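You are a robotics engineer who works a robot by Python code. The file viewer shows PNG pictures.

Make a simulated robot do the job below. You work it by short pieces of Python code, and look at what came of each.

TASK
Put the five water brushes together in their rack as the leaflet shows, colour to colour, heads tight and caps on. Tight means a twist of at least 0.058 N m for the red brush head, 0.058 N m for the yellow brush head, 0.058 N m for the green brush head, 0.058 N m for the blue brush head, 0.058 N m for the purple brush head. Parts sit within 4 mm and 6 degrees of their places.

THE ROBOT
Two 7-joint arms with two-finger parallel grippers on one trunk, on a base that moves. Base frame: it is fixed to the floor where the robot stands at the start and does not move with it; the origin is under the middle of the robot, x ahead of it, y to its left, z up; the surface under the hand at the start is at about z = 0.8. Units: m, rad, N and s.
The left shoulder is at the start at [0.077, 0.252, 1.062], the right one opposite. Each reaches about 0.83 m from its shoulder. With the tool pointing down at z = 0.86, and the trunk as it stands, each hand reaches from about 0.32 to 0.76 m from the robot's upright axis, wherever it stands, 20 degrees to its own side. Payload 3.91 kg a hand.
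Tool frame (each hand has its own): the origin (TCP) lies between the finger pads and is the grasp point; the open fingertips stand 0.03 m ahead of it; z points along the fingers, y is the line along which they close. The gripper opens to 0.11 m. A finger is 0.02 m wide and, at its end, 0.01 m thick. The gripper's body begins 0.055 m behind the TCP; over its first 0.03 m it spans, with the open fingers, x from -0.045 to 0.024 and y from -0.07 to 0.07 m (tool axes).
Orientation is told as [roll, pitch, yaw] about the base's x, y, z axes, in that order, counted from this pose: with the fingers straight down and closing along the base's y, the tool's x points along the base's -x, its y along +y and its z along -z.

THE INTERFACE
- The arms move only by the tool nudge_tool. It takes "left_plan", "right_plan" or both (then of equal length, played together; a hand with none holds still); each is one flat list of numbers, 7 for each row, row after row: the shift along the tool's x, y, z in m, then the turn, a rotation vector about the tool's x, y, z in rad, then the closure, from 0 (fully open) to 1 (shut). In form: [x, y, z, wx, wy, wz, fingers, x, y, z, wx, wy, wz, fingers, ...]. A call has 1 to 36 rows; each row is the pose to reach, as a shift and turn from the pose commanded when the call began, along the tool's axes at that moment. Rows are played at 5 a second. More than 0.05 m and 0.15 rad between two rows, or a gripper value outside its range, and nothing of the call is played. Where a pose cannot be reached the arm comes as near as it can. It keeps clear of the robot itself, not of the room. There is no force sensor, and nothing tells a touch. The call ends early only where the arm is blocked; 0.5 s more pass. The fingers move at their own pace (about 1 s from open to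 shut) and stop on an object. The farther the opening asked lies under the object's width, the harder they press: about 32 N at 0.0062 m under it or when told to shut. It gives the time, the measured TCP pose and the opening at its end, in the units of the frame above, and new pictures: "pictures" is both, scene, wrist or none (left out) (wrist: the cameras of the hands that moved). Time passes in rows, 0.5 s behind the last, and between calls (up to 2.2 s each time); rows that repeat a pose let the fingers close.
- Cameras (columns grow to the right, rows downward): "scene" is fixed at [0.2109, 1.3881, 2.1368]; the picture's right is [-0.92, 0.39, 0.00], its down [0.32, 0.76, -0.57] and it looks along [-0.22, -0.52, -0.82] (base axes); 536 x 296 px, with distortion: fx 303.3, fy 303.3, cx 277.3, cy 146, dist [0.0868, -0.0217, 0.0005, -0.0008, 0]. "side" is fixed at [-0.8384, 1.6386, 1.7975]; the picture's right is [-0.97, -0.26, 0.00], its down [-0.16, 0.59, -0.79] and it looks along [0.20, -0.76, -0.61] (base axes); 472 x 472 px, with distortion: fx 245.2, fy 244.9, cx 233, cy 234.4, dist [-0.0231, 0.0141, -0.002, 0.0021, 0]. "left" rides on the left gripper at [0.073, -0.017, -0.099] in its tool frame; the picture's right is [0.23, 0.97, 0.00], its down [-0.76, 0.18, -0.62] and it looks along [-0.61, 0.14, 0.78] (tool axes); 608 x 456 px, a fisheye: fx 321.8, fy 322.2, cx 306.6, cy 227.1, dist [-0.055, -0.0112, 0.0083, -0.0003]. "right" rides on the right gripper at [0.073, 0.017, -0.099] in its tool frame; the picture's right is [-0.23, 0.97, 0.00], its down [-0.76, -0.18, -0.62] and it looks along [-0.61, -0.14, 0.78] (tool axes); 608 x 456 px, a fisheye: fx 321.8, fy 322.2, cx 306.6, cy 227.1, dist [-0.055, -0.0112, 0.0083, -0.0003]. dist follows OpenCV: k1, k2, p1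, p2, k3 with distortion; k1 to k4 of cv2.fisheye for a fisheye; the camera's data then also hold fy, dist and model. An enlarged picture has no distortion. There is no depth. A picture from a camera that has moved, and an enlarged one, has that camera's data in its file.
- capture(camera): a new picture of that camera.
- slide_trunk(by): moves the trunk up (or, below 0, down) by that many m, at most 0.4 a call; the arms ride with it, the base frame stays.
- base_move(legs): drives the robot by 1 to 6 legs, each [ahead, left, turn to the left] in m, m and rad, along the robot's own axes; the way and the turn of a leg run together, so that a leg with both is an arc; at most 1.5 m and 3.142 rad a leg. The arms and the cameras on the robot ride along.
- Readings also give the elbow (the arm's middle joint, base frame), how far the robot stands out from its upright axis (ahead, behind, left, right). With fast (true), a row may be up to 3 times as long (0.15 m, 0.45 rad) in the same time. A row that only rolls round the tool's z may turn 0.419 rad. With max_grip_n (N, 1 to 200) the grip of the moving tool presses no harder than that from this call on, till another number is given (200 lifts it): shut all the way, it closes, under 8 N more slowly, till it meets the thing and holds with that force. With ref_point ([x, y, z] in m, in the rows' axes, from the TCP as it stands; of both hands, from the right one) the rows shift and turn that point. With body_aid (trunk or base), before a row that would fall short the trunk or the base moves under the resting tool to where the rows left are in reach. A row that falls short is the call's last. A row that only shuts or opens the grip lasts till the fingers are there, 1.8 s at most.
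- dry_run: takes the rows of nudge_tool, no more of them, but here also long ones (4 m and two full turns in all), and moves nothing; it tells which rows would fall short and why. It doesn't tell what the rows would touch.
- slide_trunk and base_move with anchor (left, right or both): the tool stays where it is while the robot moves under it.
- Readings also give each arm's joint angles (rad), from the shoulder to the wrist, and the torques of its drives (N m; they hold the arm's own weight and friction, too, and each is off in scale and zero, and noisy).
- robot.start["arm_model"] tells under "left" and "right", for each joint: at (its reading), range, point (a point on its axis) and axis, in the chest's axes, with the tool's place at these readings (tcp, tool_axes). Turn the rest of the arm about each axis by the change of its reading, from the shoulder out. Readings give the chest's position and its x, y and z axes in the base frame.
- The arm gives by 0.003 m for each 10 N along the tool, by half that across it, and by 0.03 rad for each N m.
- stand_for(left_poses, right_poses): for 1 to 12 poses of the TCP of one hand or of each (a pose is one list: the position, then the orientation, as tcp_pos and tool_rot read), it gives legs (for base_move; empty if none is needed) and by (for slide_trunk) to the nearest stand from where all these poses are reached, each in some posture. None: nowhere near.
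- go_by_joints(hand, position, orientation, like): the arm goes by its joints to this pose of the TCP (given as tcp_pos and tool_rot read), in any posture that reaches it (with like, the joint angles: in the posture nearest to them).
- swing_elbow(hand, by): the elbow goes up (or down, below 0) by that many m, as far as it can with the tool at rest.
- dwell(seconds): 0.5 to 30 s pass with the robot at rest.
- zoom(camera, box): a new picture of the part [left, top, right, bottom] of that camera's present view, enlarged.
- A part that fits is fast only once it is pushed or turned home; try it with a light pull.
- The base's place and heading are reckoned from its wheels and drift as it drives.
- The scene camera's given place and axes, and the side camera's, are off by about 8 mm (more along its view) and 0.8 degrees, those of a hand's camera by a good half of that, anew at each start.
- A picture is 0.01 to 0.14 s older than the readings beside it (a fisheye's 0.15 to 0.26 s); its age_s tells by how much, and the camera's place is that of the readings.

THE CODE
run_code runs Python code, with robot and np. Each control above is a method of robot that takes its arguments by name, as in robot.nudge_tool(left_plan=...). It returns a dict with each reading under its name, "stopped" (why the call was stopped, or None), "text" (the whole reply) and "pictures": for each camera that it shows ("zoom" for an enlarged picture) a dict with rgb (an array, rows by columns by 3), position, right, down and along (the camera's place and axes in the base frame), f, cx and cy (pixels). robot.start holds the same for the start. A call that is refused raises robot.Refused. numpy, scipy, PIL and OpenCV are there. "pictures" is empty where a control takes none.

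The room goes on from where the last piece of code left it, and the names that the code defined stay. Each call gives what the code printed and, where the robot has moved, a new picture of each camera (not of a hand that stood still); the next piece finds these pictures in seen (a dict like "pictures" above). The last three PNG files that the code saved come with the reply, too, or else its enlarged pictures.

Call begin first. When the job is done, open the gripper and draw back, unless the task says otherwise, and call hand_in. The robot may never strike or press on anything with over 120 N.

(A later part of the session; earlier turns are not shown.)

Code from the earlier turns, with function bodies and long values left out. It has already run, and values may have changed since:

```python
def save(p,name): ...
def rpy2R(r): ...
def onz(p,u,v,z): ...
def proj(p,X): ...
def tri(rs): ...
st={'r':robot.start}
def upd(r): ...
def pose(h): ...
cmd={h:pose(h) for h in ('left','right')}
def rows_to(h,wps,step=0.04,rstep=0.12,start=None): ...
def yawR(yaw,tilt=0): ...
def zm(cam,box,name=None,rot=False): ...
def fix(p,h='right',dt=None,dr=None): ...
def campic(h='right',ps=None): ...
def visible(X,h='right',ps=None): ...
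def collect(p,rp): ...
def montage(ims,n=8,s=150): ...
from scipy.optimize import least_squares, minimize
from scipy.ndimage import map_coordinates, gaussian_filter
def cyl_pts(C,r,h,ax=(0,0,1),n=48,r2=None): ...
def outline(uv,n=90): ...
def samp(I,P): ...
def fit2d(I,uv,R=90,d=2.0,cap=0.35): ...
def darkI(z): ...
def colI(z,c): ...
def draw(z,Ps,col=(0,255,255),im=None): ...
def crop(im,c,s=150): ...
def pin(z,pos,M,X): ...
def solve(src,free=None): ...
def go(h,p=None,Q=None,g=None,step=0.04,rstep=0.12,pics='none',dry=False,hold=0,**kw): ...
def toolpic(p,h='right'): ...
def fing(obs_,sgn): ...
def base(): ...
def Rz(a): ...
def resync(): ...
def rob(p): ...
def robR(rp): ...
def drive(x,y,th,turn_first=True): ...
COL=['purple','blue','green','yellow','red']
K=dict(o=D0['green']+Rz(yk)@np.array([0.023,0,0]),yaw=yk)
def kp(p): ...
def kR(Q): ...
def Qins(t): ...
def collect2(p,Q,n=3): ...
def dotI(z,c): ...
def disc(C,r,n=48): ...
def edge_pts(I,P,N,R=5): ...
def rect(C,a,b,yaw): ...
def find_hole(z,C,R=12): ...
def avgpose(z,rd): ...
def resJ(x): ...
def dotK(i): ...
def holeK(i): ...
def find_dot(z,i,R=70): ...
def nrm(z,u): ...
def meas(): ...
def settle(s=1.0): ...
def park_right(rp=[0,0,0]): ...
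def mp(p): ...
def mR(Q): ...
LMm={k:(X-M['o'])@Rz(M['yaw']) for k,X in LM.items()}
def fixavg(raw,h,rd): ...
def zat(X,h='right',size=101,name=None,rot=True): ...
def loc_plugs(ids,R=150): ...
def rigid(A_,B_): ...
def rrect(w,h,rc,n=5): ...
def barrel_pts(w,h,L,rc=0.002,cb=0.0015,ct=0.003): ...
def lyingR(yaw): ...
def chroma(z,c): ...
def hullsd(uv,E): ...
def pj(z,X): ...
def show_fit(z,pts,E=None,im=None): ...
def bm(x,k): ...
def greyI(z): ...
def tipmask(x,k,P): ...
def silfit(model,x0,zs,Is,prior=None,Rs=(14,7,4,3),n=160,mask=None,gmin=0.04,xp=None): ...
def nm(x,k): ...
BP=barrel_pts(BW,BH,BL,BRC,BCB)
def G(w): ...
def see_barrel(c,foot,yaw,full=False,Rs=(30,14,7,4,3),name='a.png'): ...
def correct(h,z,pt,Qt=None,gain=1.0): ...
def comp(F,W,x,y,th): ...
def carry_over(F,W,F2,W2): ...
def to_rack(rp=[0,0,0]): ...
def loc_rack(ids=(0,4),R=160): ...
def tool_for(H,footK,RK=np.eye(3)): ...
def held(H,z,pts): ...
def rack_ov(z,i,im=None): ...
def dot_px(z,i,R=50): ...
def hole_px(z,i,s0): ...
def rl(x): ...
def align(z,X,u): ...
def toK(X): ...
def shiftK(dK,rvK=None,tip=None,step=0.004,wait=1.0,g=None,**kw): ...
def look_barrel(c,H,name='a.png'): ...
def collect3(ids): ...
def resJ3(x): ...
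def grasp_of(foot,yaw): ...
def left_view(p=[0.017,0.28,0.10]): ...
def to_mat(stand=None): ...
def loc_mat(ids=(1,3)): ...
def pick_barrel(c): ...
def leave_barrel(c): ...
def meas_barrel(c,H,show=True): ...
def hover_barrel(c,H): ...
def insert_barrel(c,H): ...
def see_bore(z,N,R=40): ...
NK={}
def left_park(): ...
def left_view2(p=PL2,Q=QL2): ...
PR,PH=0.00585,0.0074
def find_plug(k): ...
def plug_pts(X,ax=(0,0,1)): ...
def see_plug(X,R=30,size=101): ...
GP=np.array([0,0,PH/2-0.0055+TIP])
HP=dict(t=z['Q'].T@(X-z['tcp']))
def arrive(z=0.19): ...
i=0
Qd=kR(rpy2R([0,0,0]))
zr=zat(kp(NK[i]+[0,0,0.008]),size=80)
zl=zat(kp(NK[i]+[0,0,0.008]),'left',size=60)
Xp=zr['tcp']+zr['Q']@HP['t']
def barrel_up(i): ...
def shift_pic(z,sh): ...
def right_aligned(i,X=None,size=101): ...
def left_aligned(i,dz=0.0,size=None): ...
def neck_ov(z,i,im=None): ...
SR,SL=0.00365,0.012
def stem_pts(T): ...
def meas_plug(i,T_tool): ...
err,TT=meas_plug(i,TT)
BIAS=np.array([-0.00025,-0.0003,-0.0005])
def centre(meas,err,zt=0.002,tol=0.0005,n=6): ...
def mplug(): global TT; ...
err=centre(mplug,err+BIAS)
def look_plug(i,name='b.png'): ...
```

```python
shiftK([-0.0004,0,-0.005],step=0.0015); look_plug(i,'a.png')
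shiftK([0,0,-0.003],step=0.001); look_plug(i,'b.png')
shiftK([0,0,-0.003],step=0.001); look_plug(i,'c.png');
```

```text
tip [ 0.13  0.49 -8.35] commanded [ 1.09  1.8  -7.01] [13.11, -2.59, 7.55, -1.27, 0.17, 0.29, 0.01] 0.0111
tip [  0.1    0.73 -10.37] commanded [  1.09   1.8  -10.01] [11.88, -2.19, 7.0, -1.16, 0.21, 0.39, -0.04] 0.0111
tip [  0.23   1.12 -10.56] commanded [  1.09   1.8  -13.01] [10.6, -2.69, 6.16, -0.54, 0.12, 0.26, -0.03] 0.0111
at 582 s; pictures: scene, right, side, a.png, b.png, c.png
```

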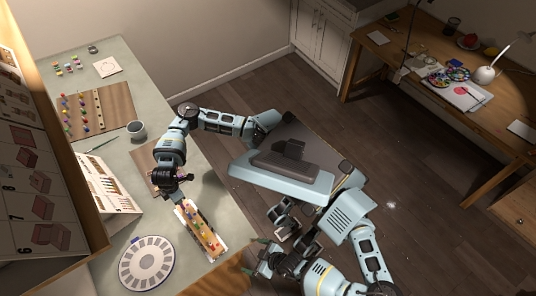

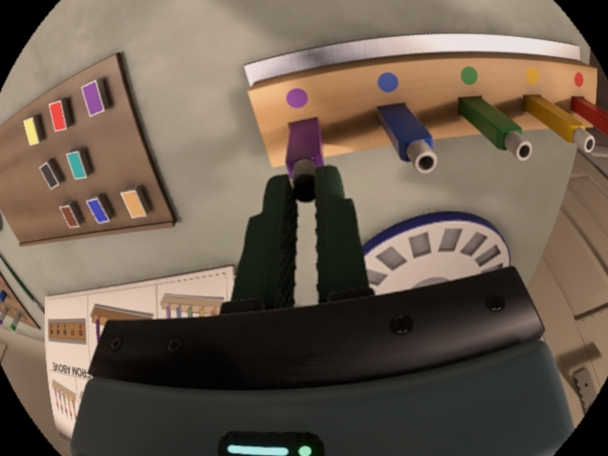

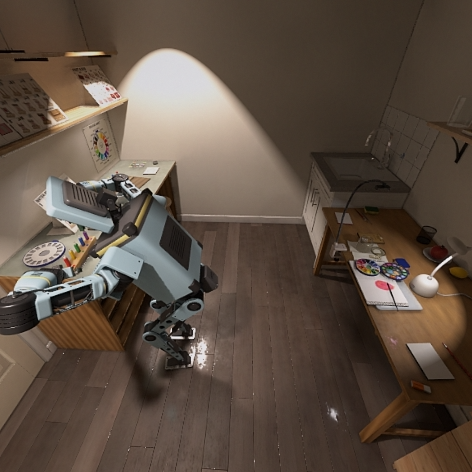

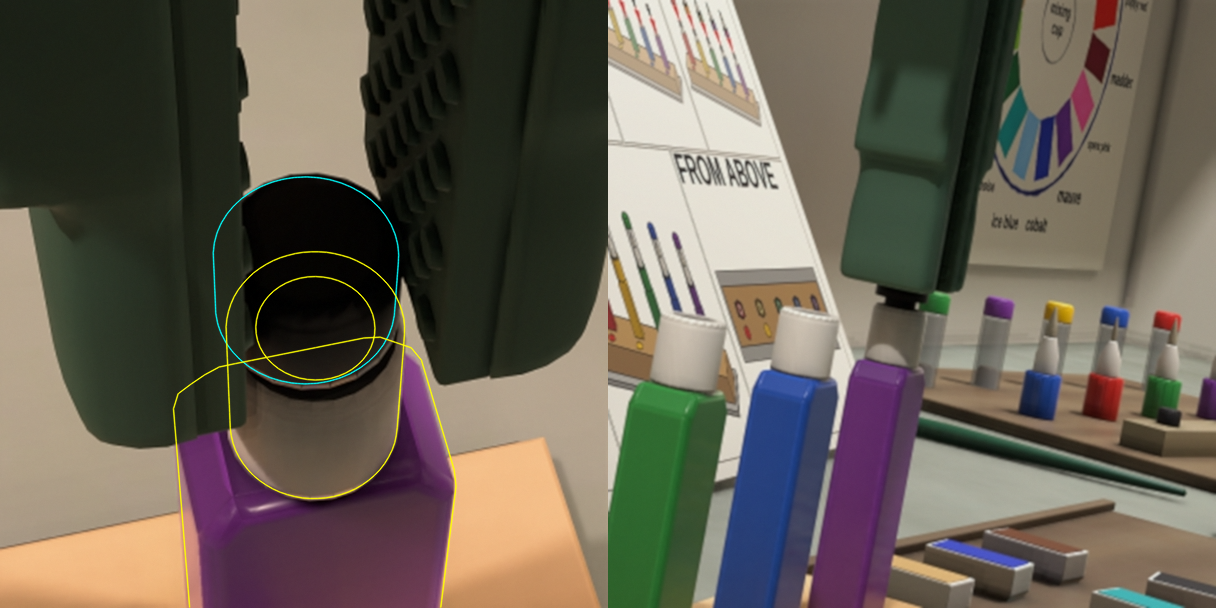

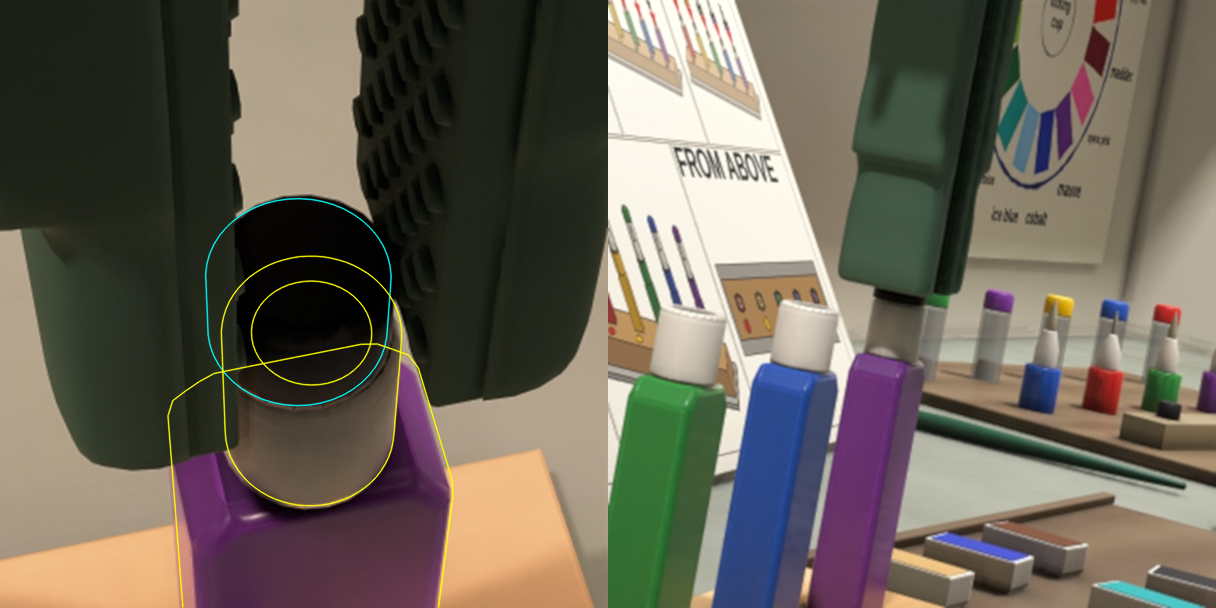

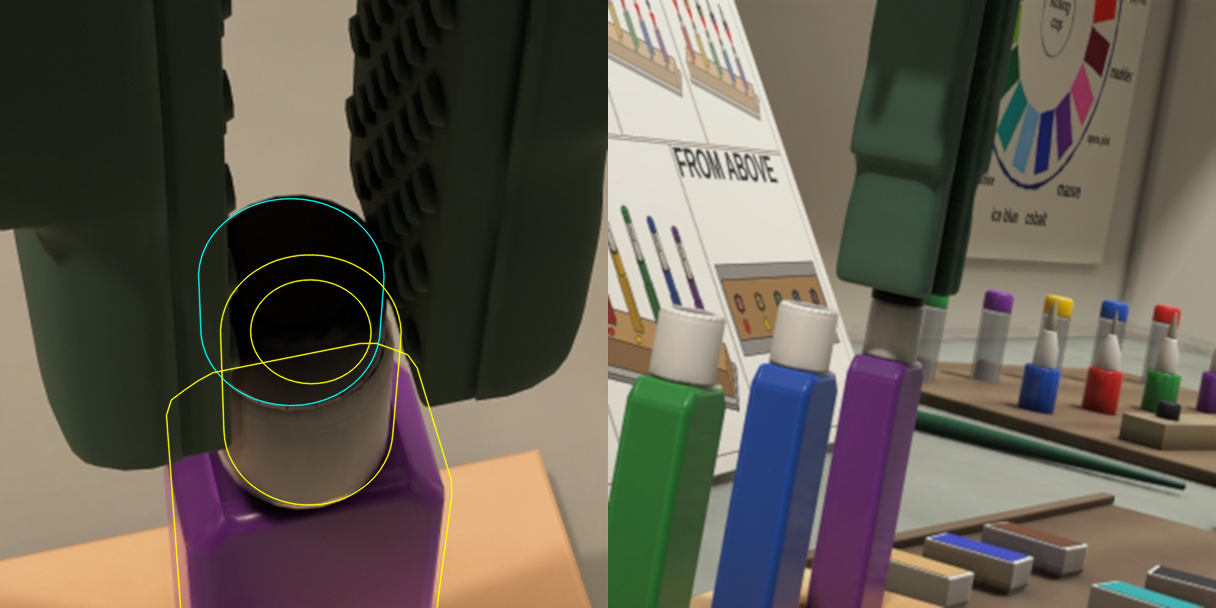

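```python
shiftK([0,-0.0005,0.008],step=0.0015); look_plug(i,'a.png');
```

```text
tip [ 0.05 -0.03 -6.9 ] commanded [ 1.09  1.3  -5.01] [12.74, -2.55, 8.59, -1.33, 0.12, 0.31, 0.05] 0.0111
at 584 s; pictures: scene, right, side, a.png
```

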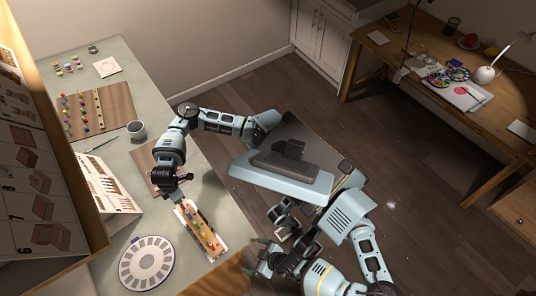

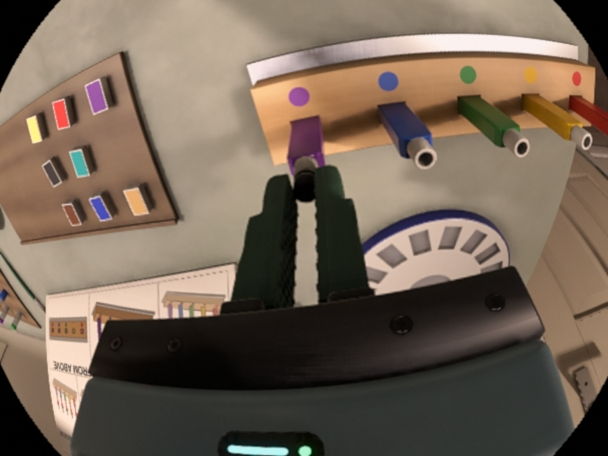

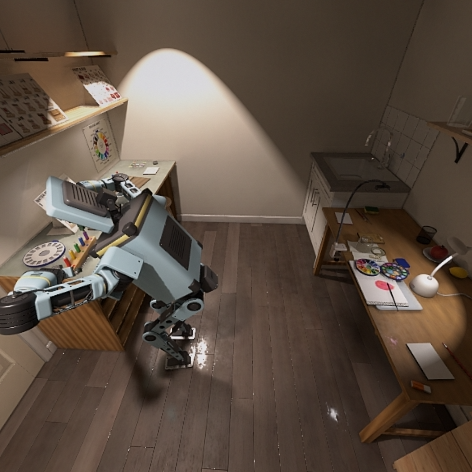

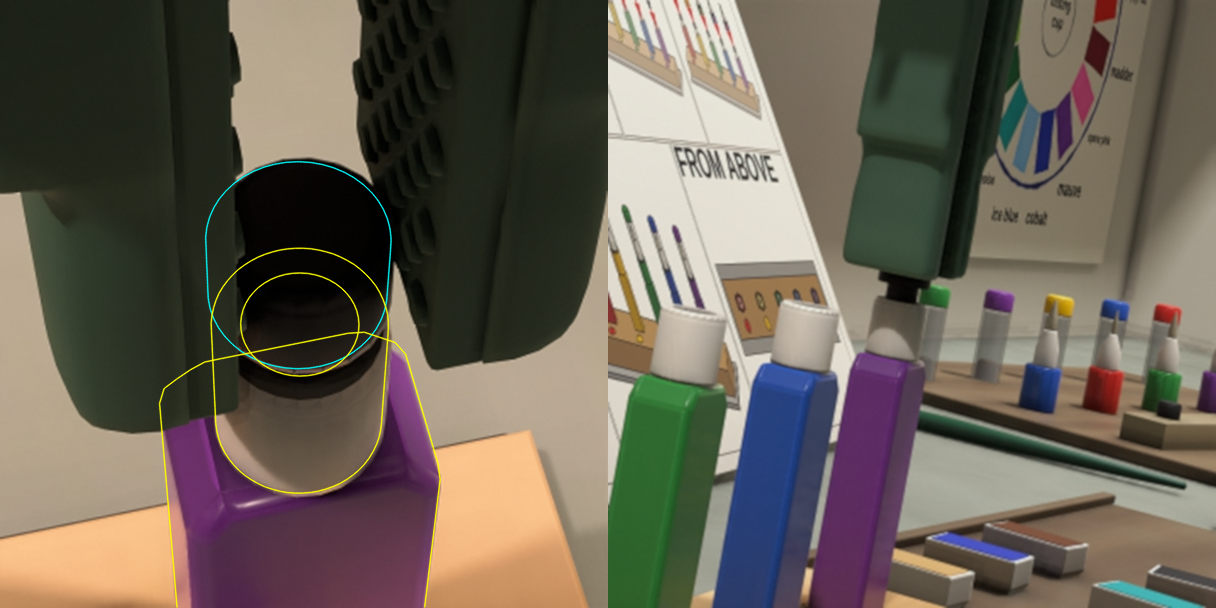

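```python
shiftK([0,0,-0.0125],step=0.0015); look_plug(i,'a.png')
zat(kp(NK[i]),'left',size=24,name='c.png')
shiftK([0,0,0.0115],step=0.002); look_plug(i,'b.png');
```

```text
tip [  0.3    0.56 -11.11] commanded [  1.09   1.3  -17.51] [8.09, -2.09, 3.39, -0.93, 0.07, 0.29, 0.05] 0.0111
tip [ 0.68  0.88 -7.63] commanded [ 1.09  1.3  -6.01] [12.98, -2.45, 7.85, -1.2, 0.12, 0.34, 0.07] 0.0111
at 589 s; pictures: scene, side, a.png, c.png, b.png
```

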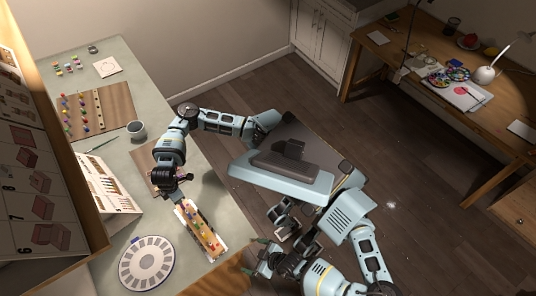

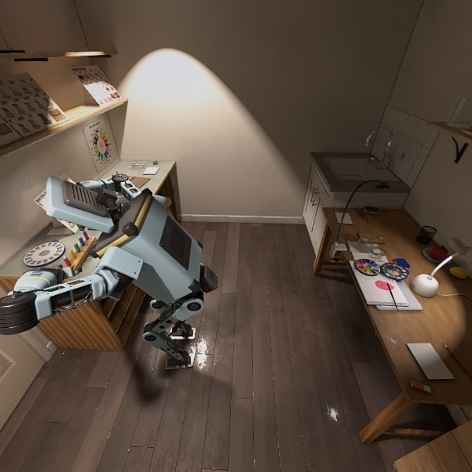

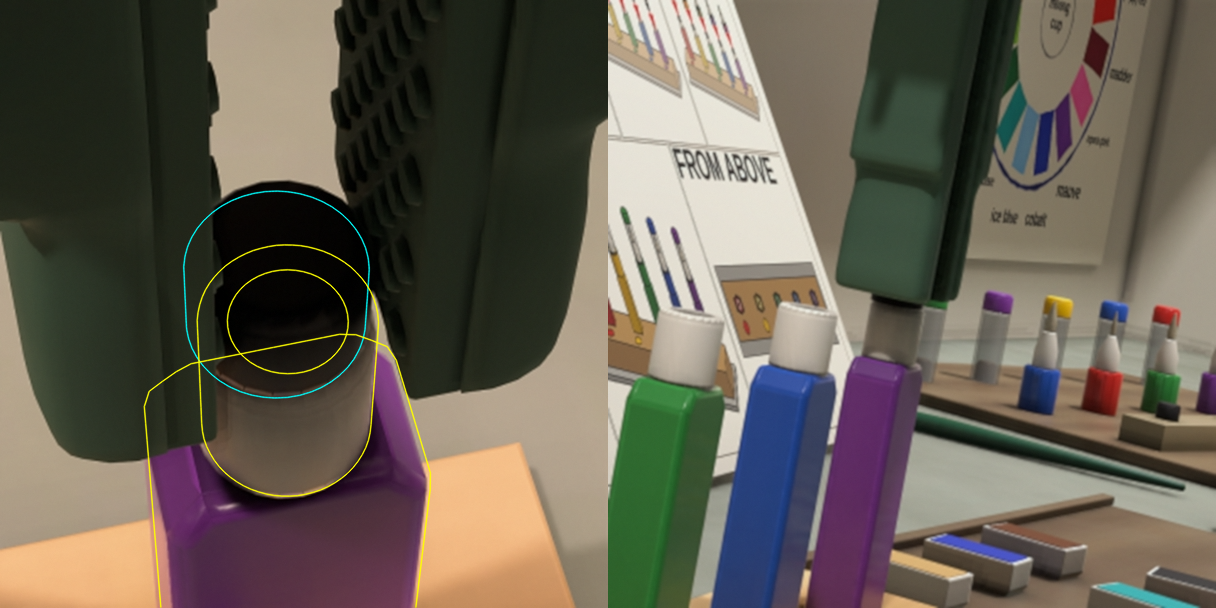

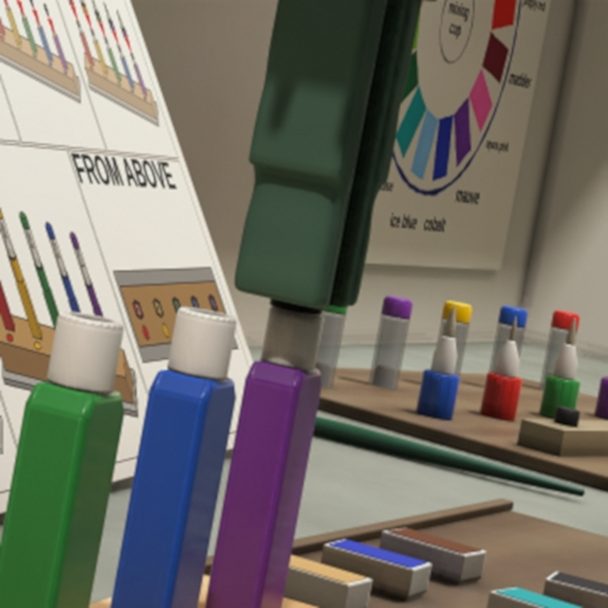

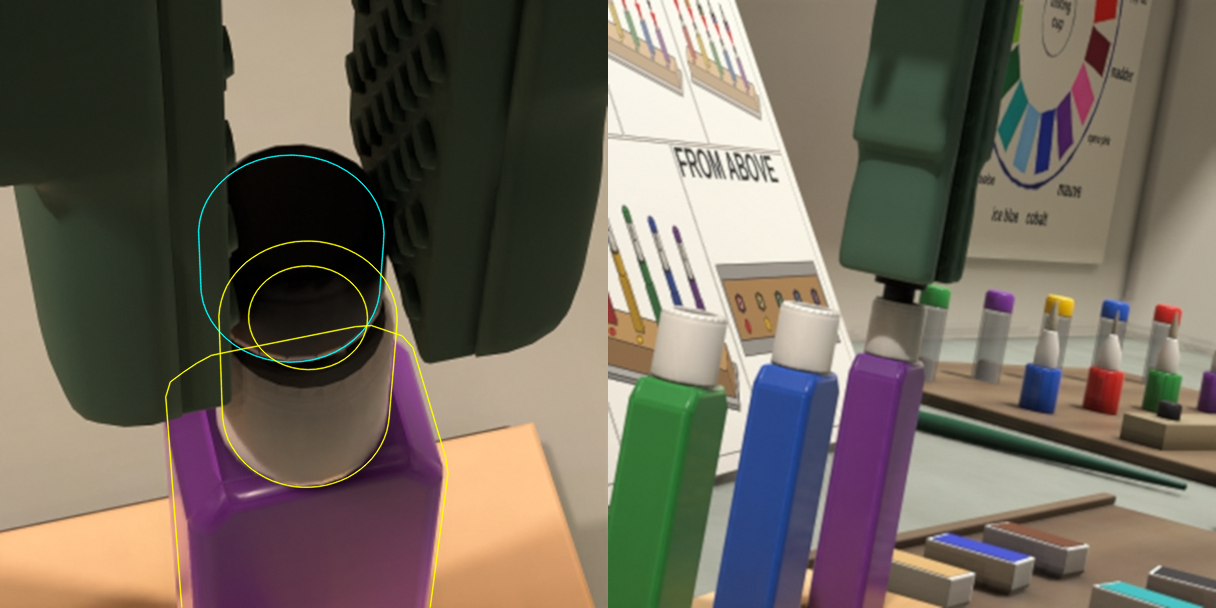

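```python
def finish_plug(i):
    go('right',g=G(0.024)); settle(0.6); shiftK([0,0,0.03],step=0.01)
    zl=left_aligned(i); im=show_fit(zl,plug_pts(kp(NK[i])+[0,0,PH/2]))
    zr=right_aligned(i,kp(NK[i]),80); save(np.hstack([show_fit(zr,plug_pts(kp(NK[i])+[0,0,PH/2]))[::-1,::-1],im[::-1,::-1]]),'c.png')
    shiftK([0,0,0.05],step=0.03,wait=0)
shiftK([-0.0003,-0.0004,-0.0055],step=0.0015); look_plug(i,'a.png'); finish_plug(i)
```

```text
tip [  0.5    0.2  -10.75] commanded [  0.79   0.9  -11.51] [12.13, -2.2, 7.29, -1.08, 0.13, 0.3, -0.1] 0.0111
at 595 s; pictures: scene, right, side, a.png, c.png
```

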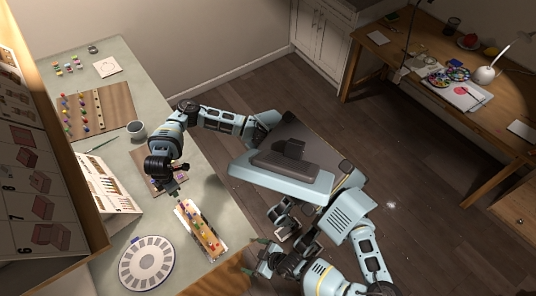

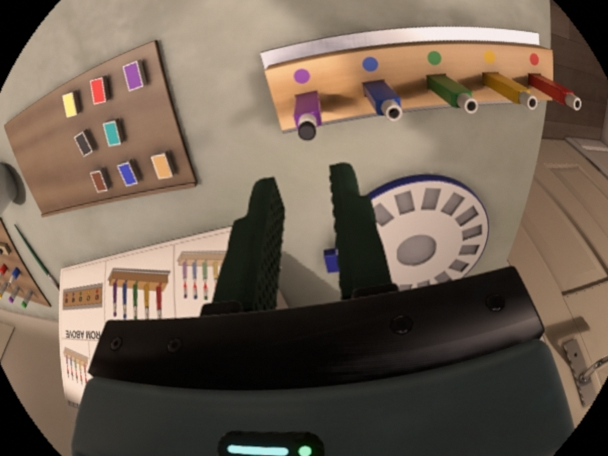

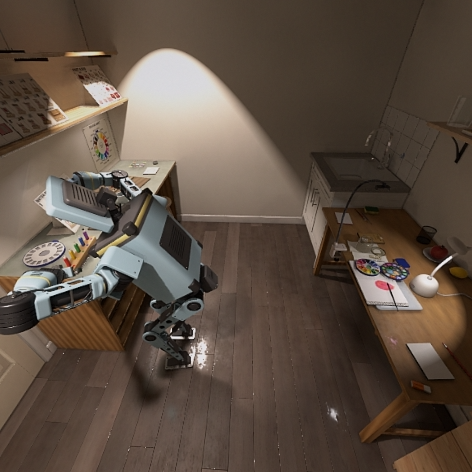

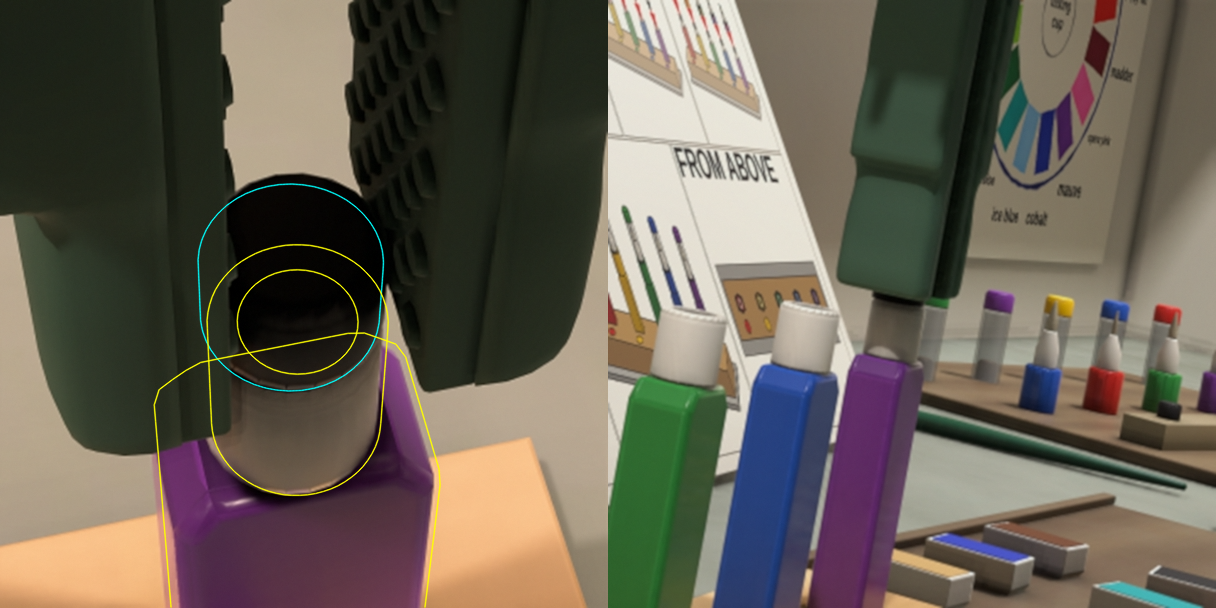

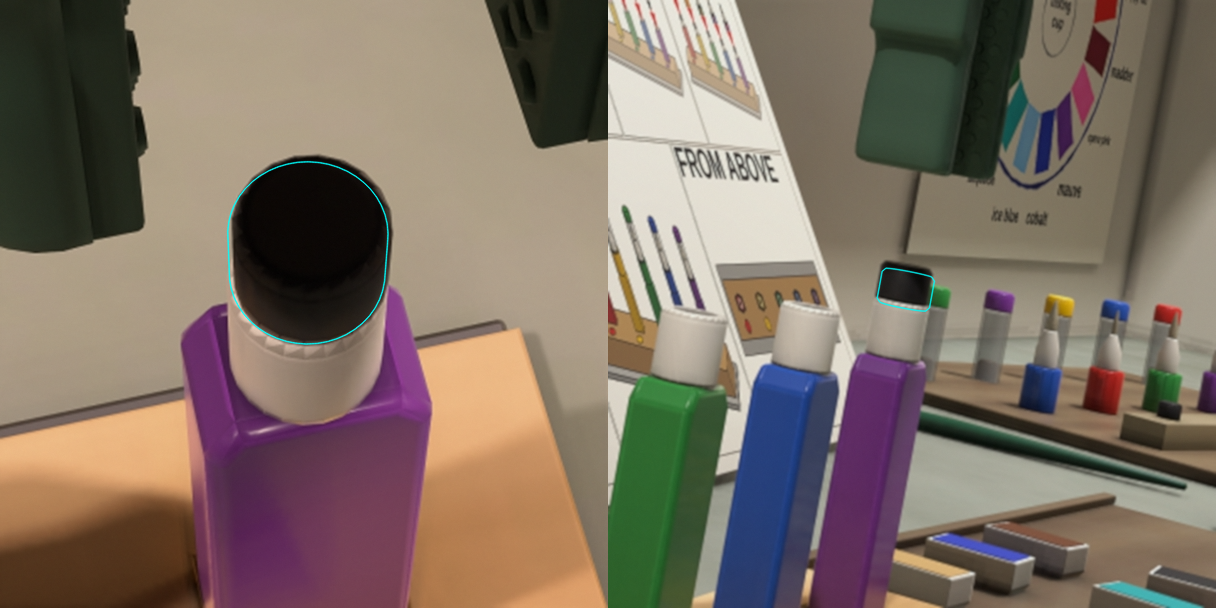

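```python
def barrel_up(i,low=0.0):
    f=kp(holeK(i)+[0,0,-0.03]); N=kp(NK[i]); a=(N-f)/np.linalg.norm(N-f); y=Rz(K['yaw'])[:,1]; xx=np.cross(y,a); xx/=np.linalg.norm(xx)
    R=np.stack([xx,np.cross(a,xx),a],1); return BP@R.T+N-a*0.1017,a
BIAS=np.array([-0.0001,-0.0002,0])
def pick_plug(k):
    X=find_plug(k); Qd=mR(rpy2R([0,0,0]))
    go('right',g=G(0.028)); go('right',X+GP+[0,0,0.012],Qd,step=0.02); settle(); assert st['r']['right_grip_width']<0.032
    X,z=see_plug(X,R=50)
    for it in range(5):
        p,Q=correct('right',z,X+GP+[0,0,0.003 if it==0 else 0],Qd if it==0 else None,gain=1 if it<2 else 0.7); go('right',p,Q,step=0.005); settle()
        X,z=see_plug(X); d=X+GP-z['tcp']; print('  to go',(d*1000).round(2))
        if it and np.abs(d).max()<0.0008: break
    assert np.abs(d).max()<0.0013
    H=dict(t=z['Q'].T@(X-z['tcp']))
    go('right',g=1.0,max_grip_n=15); settle(); w=st['r']['right_grip_width']; assert 0.0095<w<0.0125,w
    go('right',cmd['right'][0]+[0,0,0.02],step=0.004); go('right',cmd['right'][0]+[0,0,0.06]); print('w',w,st['r']['right_grip_width'],H)
    return H
def place_plug(j):
    global TT,i
    i=j; arrive(); Qd=kR(rpy2R([0,0,0]))
    go('right',kp(NK[i]+[0,0,0.08]),Qd); go('right',kp(NK[i]+[0,0,0.052]),Qd,step=0.01); settle()
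    TT=np.array([HP['t'][0]-0.0004,0,HP['t'][2]+0.0155]); err=mplug(); assert np.abs(err[:2]).max()<0.005 and err[2]>0.003
    err=centre(mplug,err,tol=0.00065,n=5); F,Fc=look_plug(i); d0=(F-Fc)[2]
    shiftK([0,0,-0.006],step=0.0015); F,Fc=look_plug(i); assert (F-Fc)[2]-d0<0.0018,'did not enter'
    shiftK([-F[0]*0.5,-F[1]*0.5,-0.0065],step=0.0015); F,Fc=look_plug(i); assert (F-Fc)[2]-d0<0.002,'stuck'
    for k in range(3):
        shiftK([0,0,-0.0025],step=0.001); F,Fc=look_plug(i)
        if (F-Fc)[2]-d0>0.0015: break
    finish_plug(i)
to_mat(); HP=pick_plug(1); place_plug(1)
```

```text
base [-0.0353  0.0716  0.028 ] t 610.8
plug seen [-9.6 -3.3  0. ] 0.87 2.4
plug seen [-0.1  0.3  0. ] 0.55 0.8
plug seen [ 0.3 -0.   0. ] 0.52 4.6
  to go [ 0.42 -0.63 -2.87]
plug seen [0.6 0.4 0. ] 0.39 -0.2
Traceback (most recent call last):
  File "code68", line 31, in <module>
    to_mat(); HP=pick_plug(1); place_plug(1)
                 ~~~~~~~~~^^^
  File "code68", line 12, in pick_plug
    X,z=see_plug(X); d=X+GP-z['tcp']; print('  to go',(d*1000).round(2))
        ~~~~~~~~^^^
  File "code59", line 6, in see_plug
    print('plug seen',((Xn-X)*1000).round(1),round(sc,2),round(scl,1)); save(draw(z,[P]),'a.png'); assert sc>0.4 and abs(scl)<6
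                                                                                                          ^^^^^^^^^^^^^^^^^^^^^
AssertionError
at 624 s; pictures: scene, right, left, side, a.png
```

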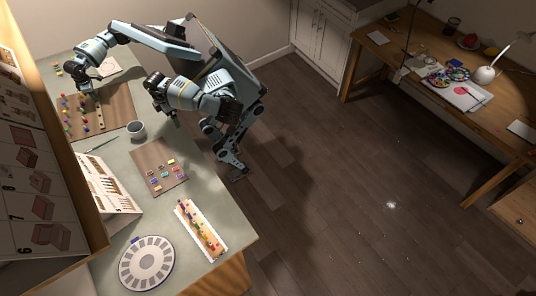

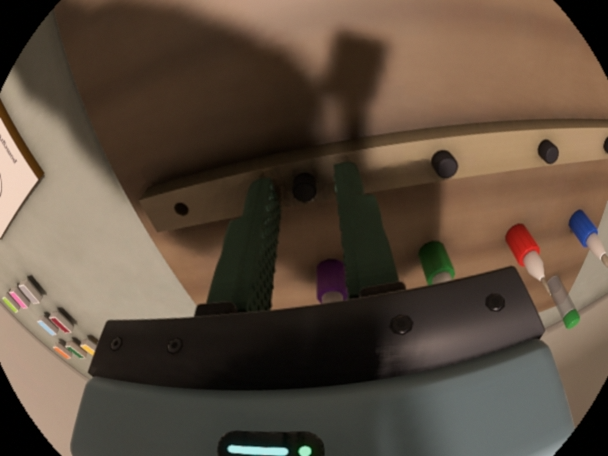

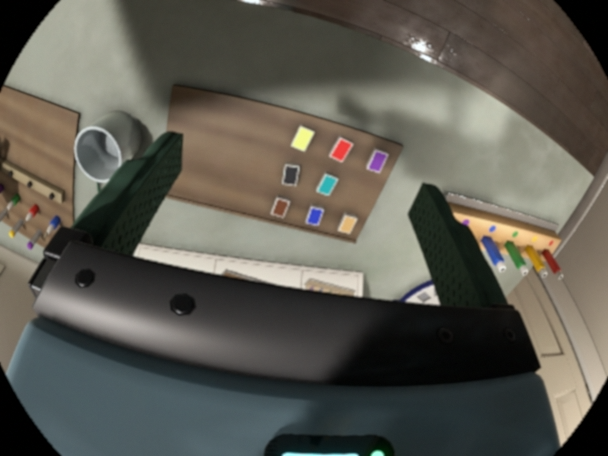

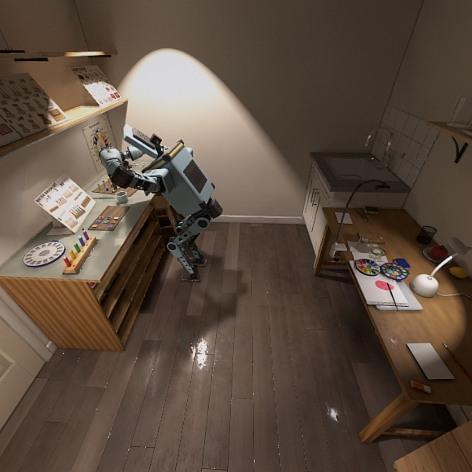

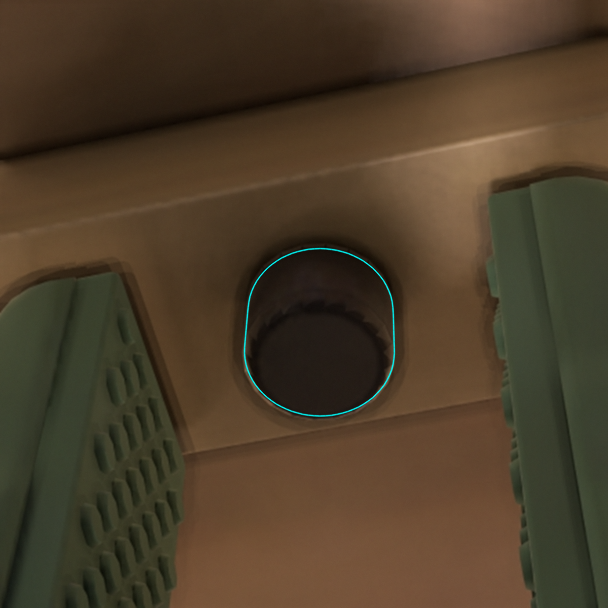

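```python
def see_plug(X,R=30,size=101):
    z=zat(X,size=size); I=darkI(z); s,scl,sc,P=fit2d(I,pj(z,plug_pts(X)),R=R); Xn=onz(z,*(pj(z,X)[0]+s),X[2])
    print('plug seen',((Xn-X)*1000).round(1),round(sc,2),round(scl,1)); save(draw(z,[P]),'a.png'); assert sc>(0.25 if R<100 else 0.6) and abs(scl)<7
    return Xn,z
X,z=see_plug(mp(LMm['p1'])); d=X+GP-z['tcp']; print(d*1000); assert np.abs(d).max()<0.0012
HP=dict(t=z['Q'].T@(X-z['tcp']))
go('right',g=1.0,max_grip_n=15); settle(); w=st['r']['right_grip_width']; assert 0.0095<w<0.0125,w
go('right',cmd['right'][0]+[0,0,0.02],step=0.004); go('right',cmd['right'][0]+[0,0,0.06]); print('w',w,st['r']['right_grip_width'],HP)
place_plug(1)
```

```text
plug seen [0.9 1.2 0. ] 0.52 4.7
[-0.2986 -0.1372 -1.1661]
w 0.0107 0.0107 {'t': array([ 0.0003, -0.0001,  0.0299])}
base [-0.1738  0.8686  0.21  ] t 639.0
dot 0 1.0 6.86 [13.2 -1.6  0. ]
dot 4 1.0 6.79 [16.5 -0.3  0. ]
rack [0.363  0.8101 0.8389] 12.44 0.25
tip-neck mm [-0.79 -0.93  4.92] left corr [-0.38  0.19] fit 0.4
tip-neck mm [0.24 0.14 2.43] left corr [ 0.21 -0.57] fit 0.44
tip [0.24 0.14 2.43] commanded [0.86 1.13 3.33] [14.14, -1.56, 8.45, -1.23, 0.11, 0.34, 0.01] 0.0107
tip [ 1.19  1.16 -3.99] commanded [ 0.86  1.13 -2.67] [13.97, -1.64, 8.12, -1.74, 0.12, 0.35, 0.06] 0.0107
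tip [  0.37   0.38 -10.  ] commanded [ 0.27  0.55 -9.17] [14.39, -1.94, 7.85, -1.39, 0.04, 0.36, 0.02] 0.0107
tip [  0.24   0.5  -11.69] commanded [  0.27   0.55 -11.67] [12.86, -2.15, 7.66, -0.8, 0.08, 0.26, -0.02] 0.0107
tip [  0.27   0.91 -11.8 ] commanded [  0.27   0.55 -14.17] [11.24, -1.6, 6.52, -0.6, 0.1, 0.18, 0.04] 0.0107
at 662 s; pictures: scene, right, left, side, a.png, b.png, c.png
```

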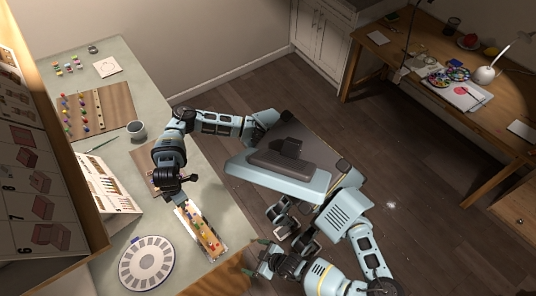

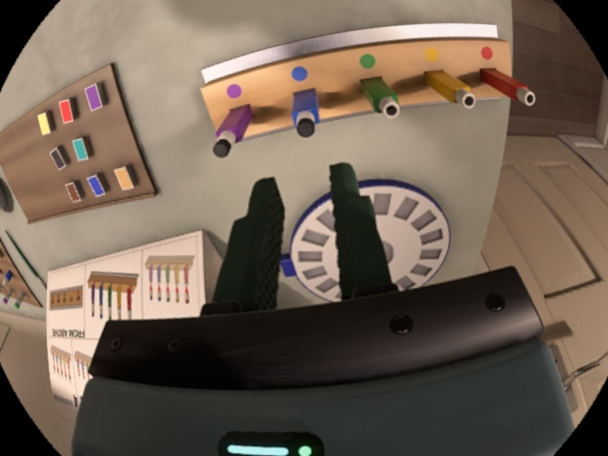

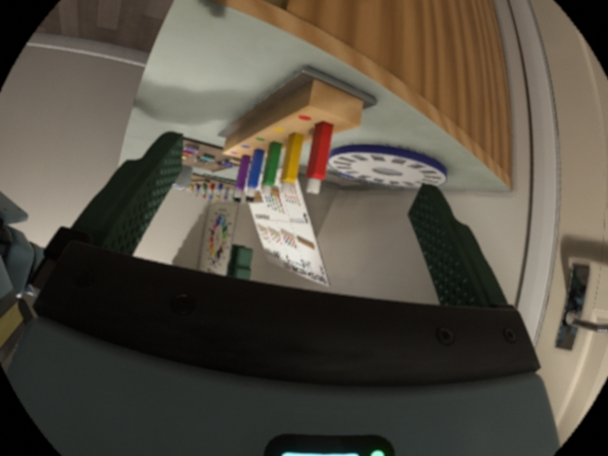

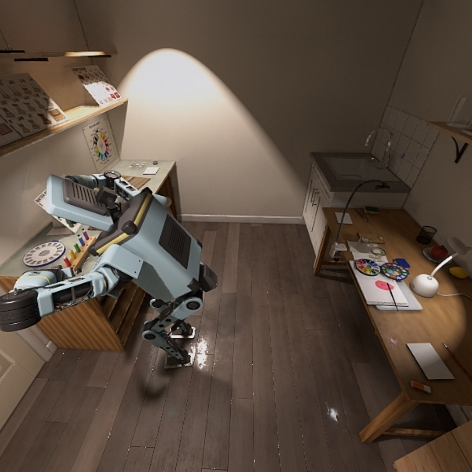

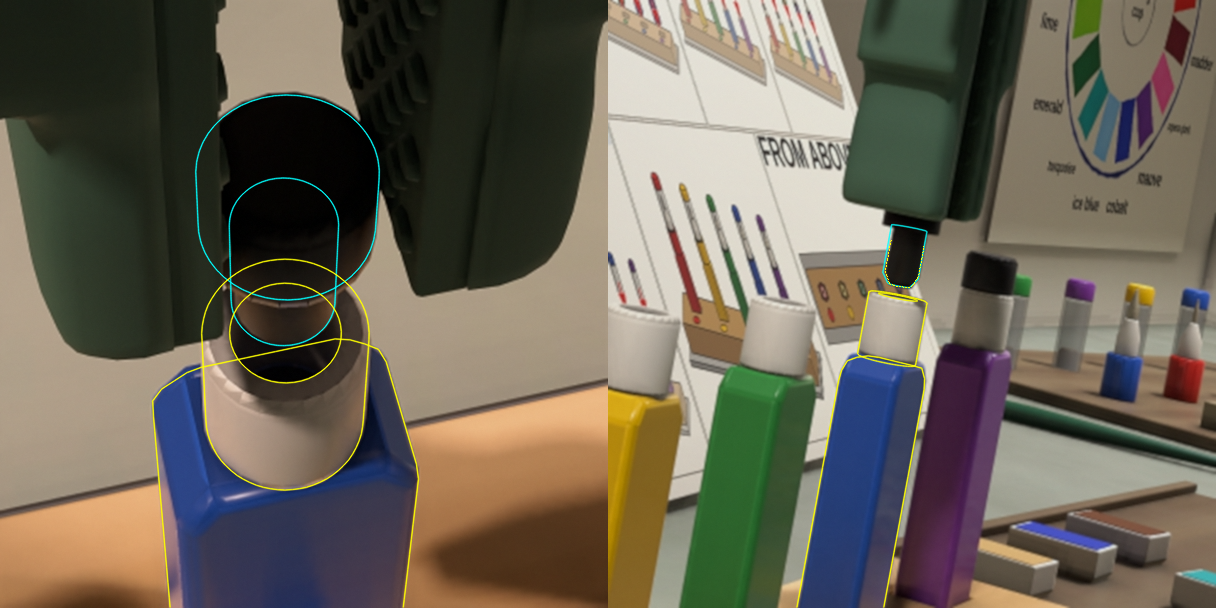

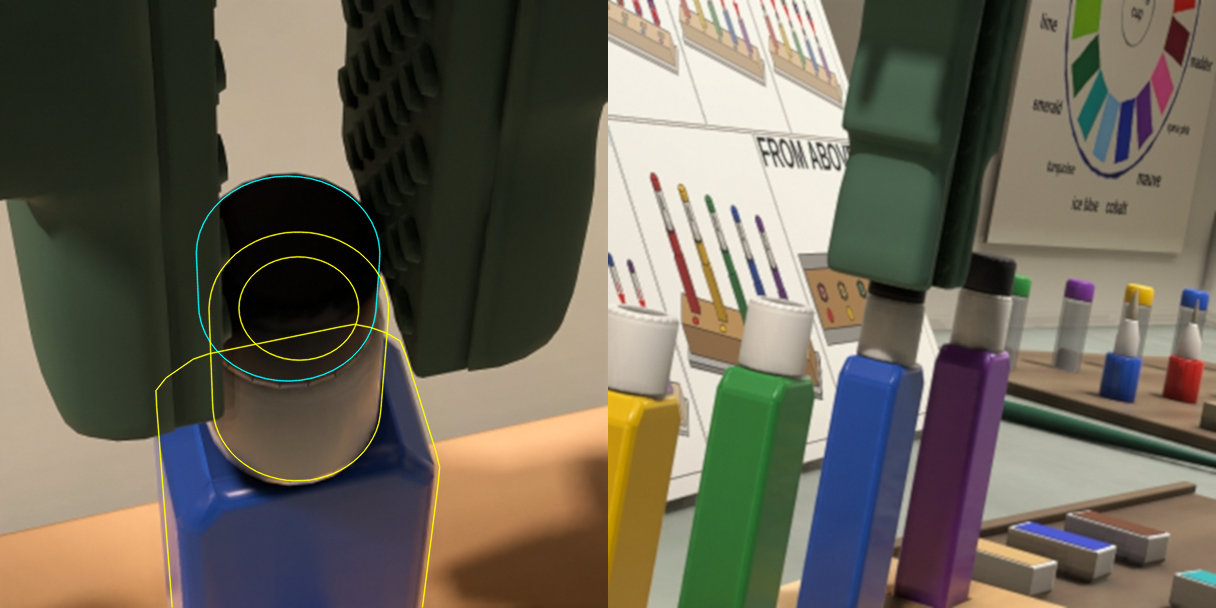

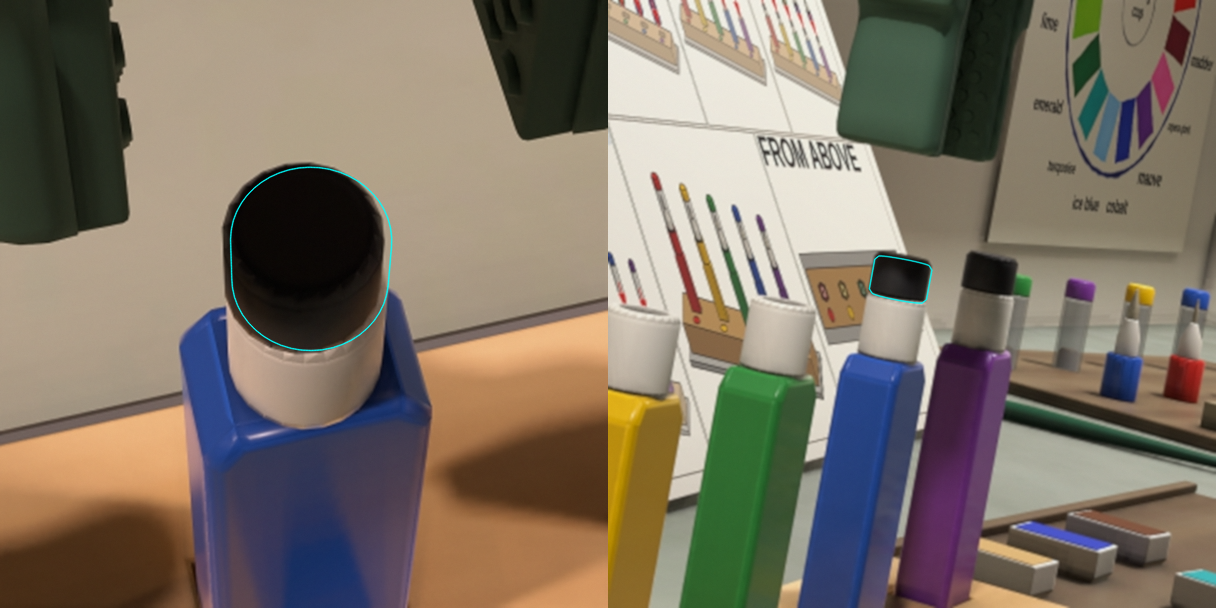

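```python
to_mat(); HP=pick_plug(2); place_plug(2)
```

```text
base [-0.0407  0.0699  0.029 ] t 676.3
plug seen [-13.9 -11.5   0. ] 0.82 3.0
plug seen [0.1 0.3 0. ] 0.55 3.9
plug seen [ 1.1 -0.8  0. ] 0.52 4.8
  to go [ 1.03 -1.42 -4.59]
plug seen [-1.3  0.8  0. ] 0.26 -1.0
  to go [-1.   -0.12  1.62]
plug seen [ 0.  -1.8  0. ] 0.48 5.0
  to go [ 0.01 -2.37  1.59]
plug seen [1.1 1.2 0. ] 0.53 4.2
  to go [-0.17  0.3  -0.01]
w 0.0111 0.0111 {'t': array([0.0002, 0.0002, 0.0287])}
base [-0.174   0.8525  0.214 ] t 708.0
dot 0 1.0 6.83 [12.4  1.   0. ]
dot 4 0.99 6.76 [15.8  1.4  0. ]
rack [0.3632 0.7994 0.8389] 11.61 0.15
tip-neck mm [-2.17 -2.41  5.81] left corr [-0.1  -0.95] fit 0.54
tip-neck mm [0.72 0.18 2.27] left corr [0.48 0.18] fit 0.6
tip [0.72 0.18 2.27] commanded [2.85 2.61 3.21] [14.91, -0.45, 8.28, -1.42, 0.12, 0.32, 0.01] 0.0111
tip [ 0.79  0.22 -4.53] commanded [ 2.85  2.61 -2.79] [15.14, -0.84, 8.55, -1.03, 0.12, 0.29, 0.07] 0.0111
tip [ 0.36 -0.01 -9.94] commanded [ 2.46  2.5  -9.29] [15.19, -1.1, 8.53, -0.93, 0.11, 0.34, -0.13] 0.0111
tip [  0.31   0.15 -11.71] commanded [  2.46   2.5  -11.79] [13.87, -0.84, 6.99, -1.16, 0.17, 0.38, 0.08] 0.0111
tip [  0.14   0.39 -11.83] commanded [  2.46   2.5  -14.29] [12.31, -1.0, 5.27, -0.8, 0.18, 0.3, 0.03] 0.0111
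at 731 s; pictures: scene, right, left, side, a.png, b.png, c.png
```

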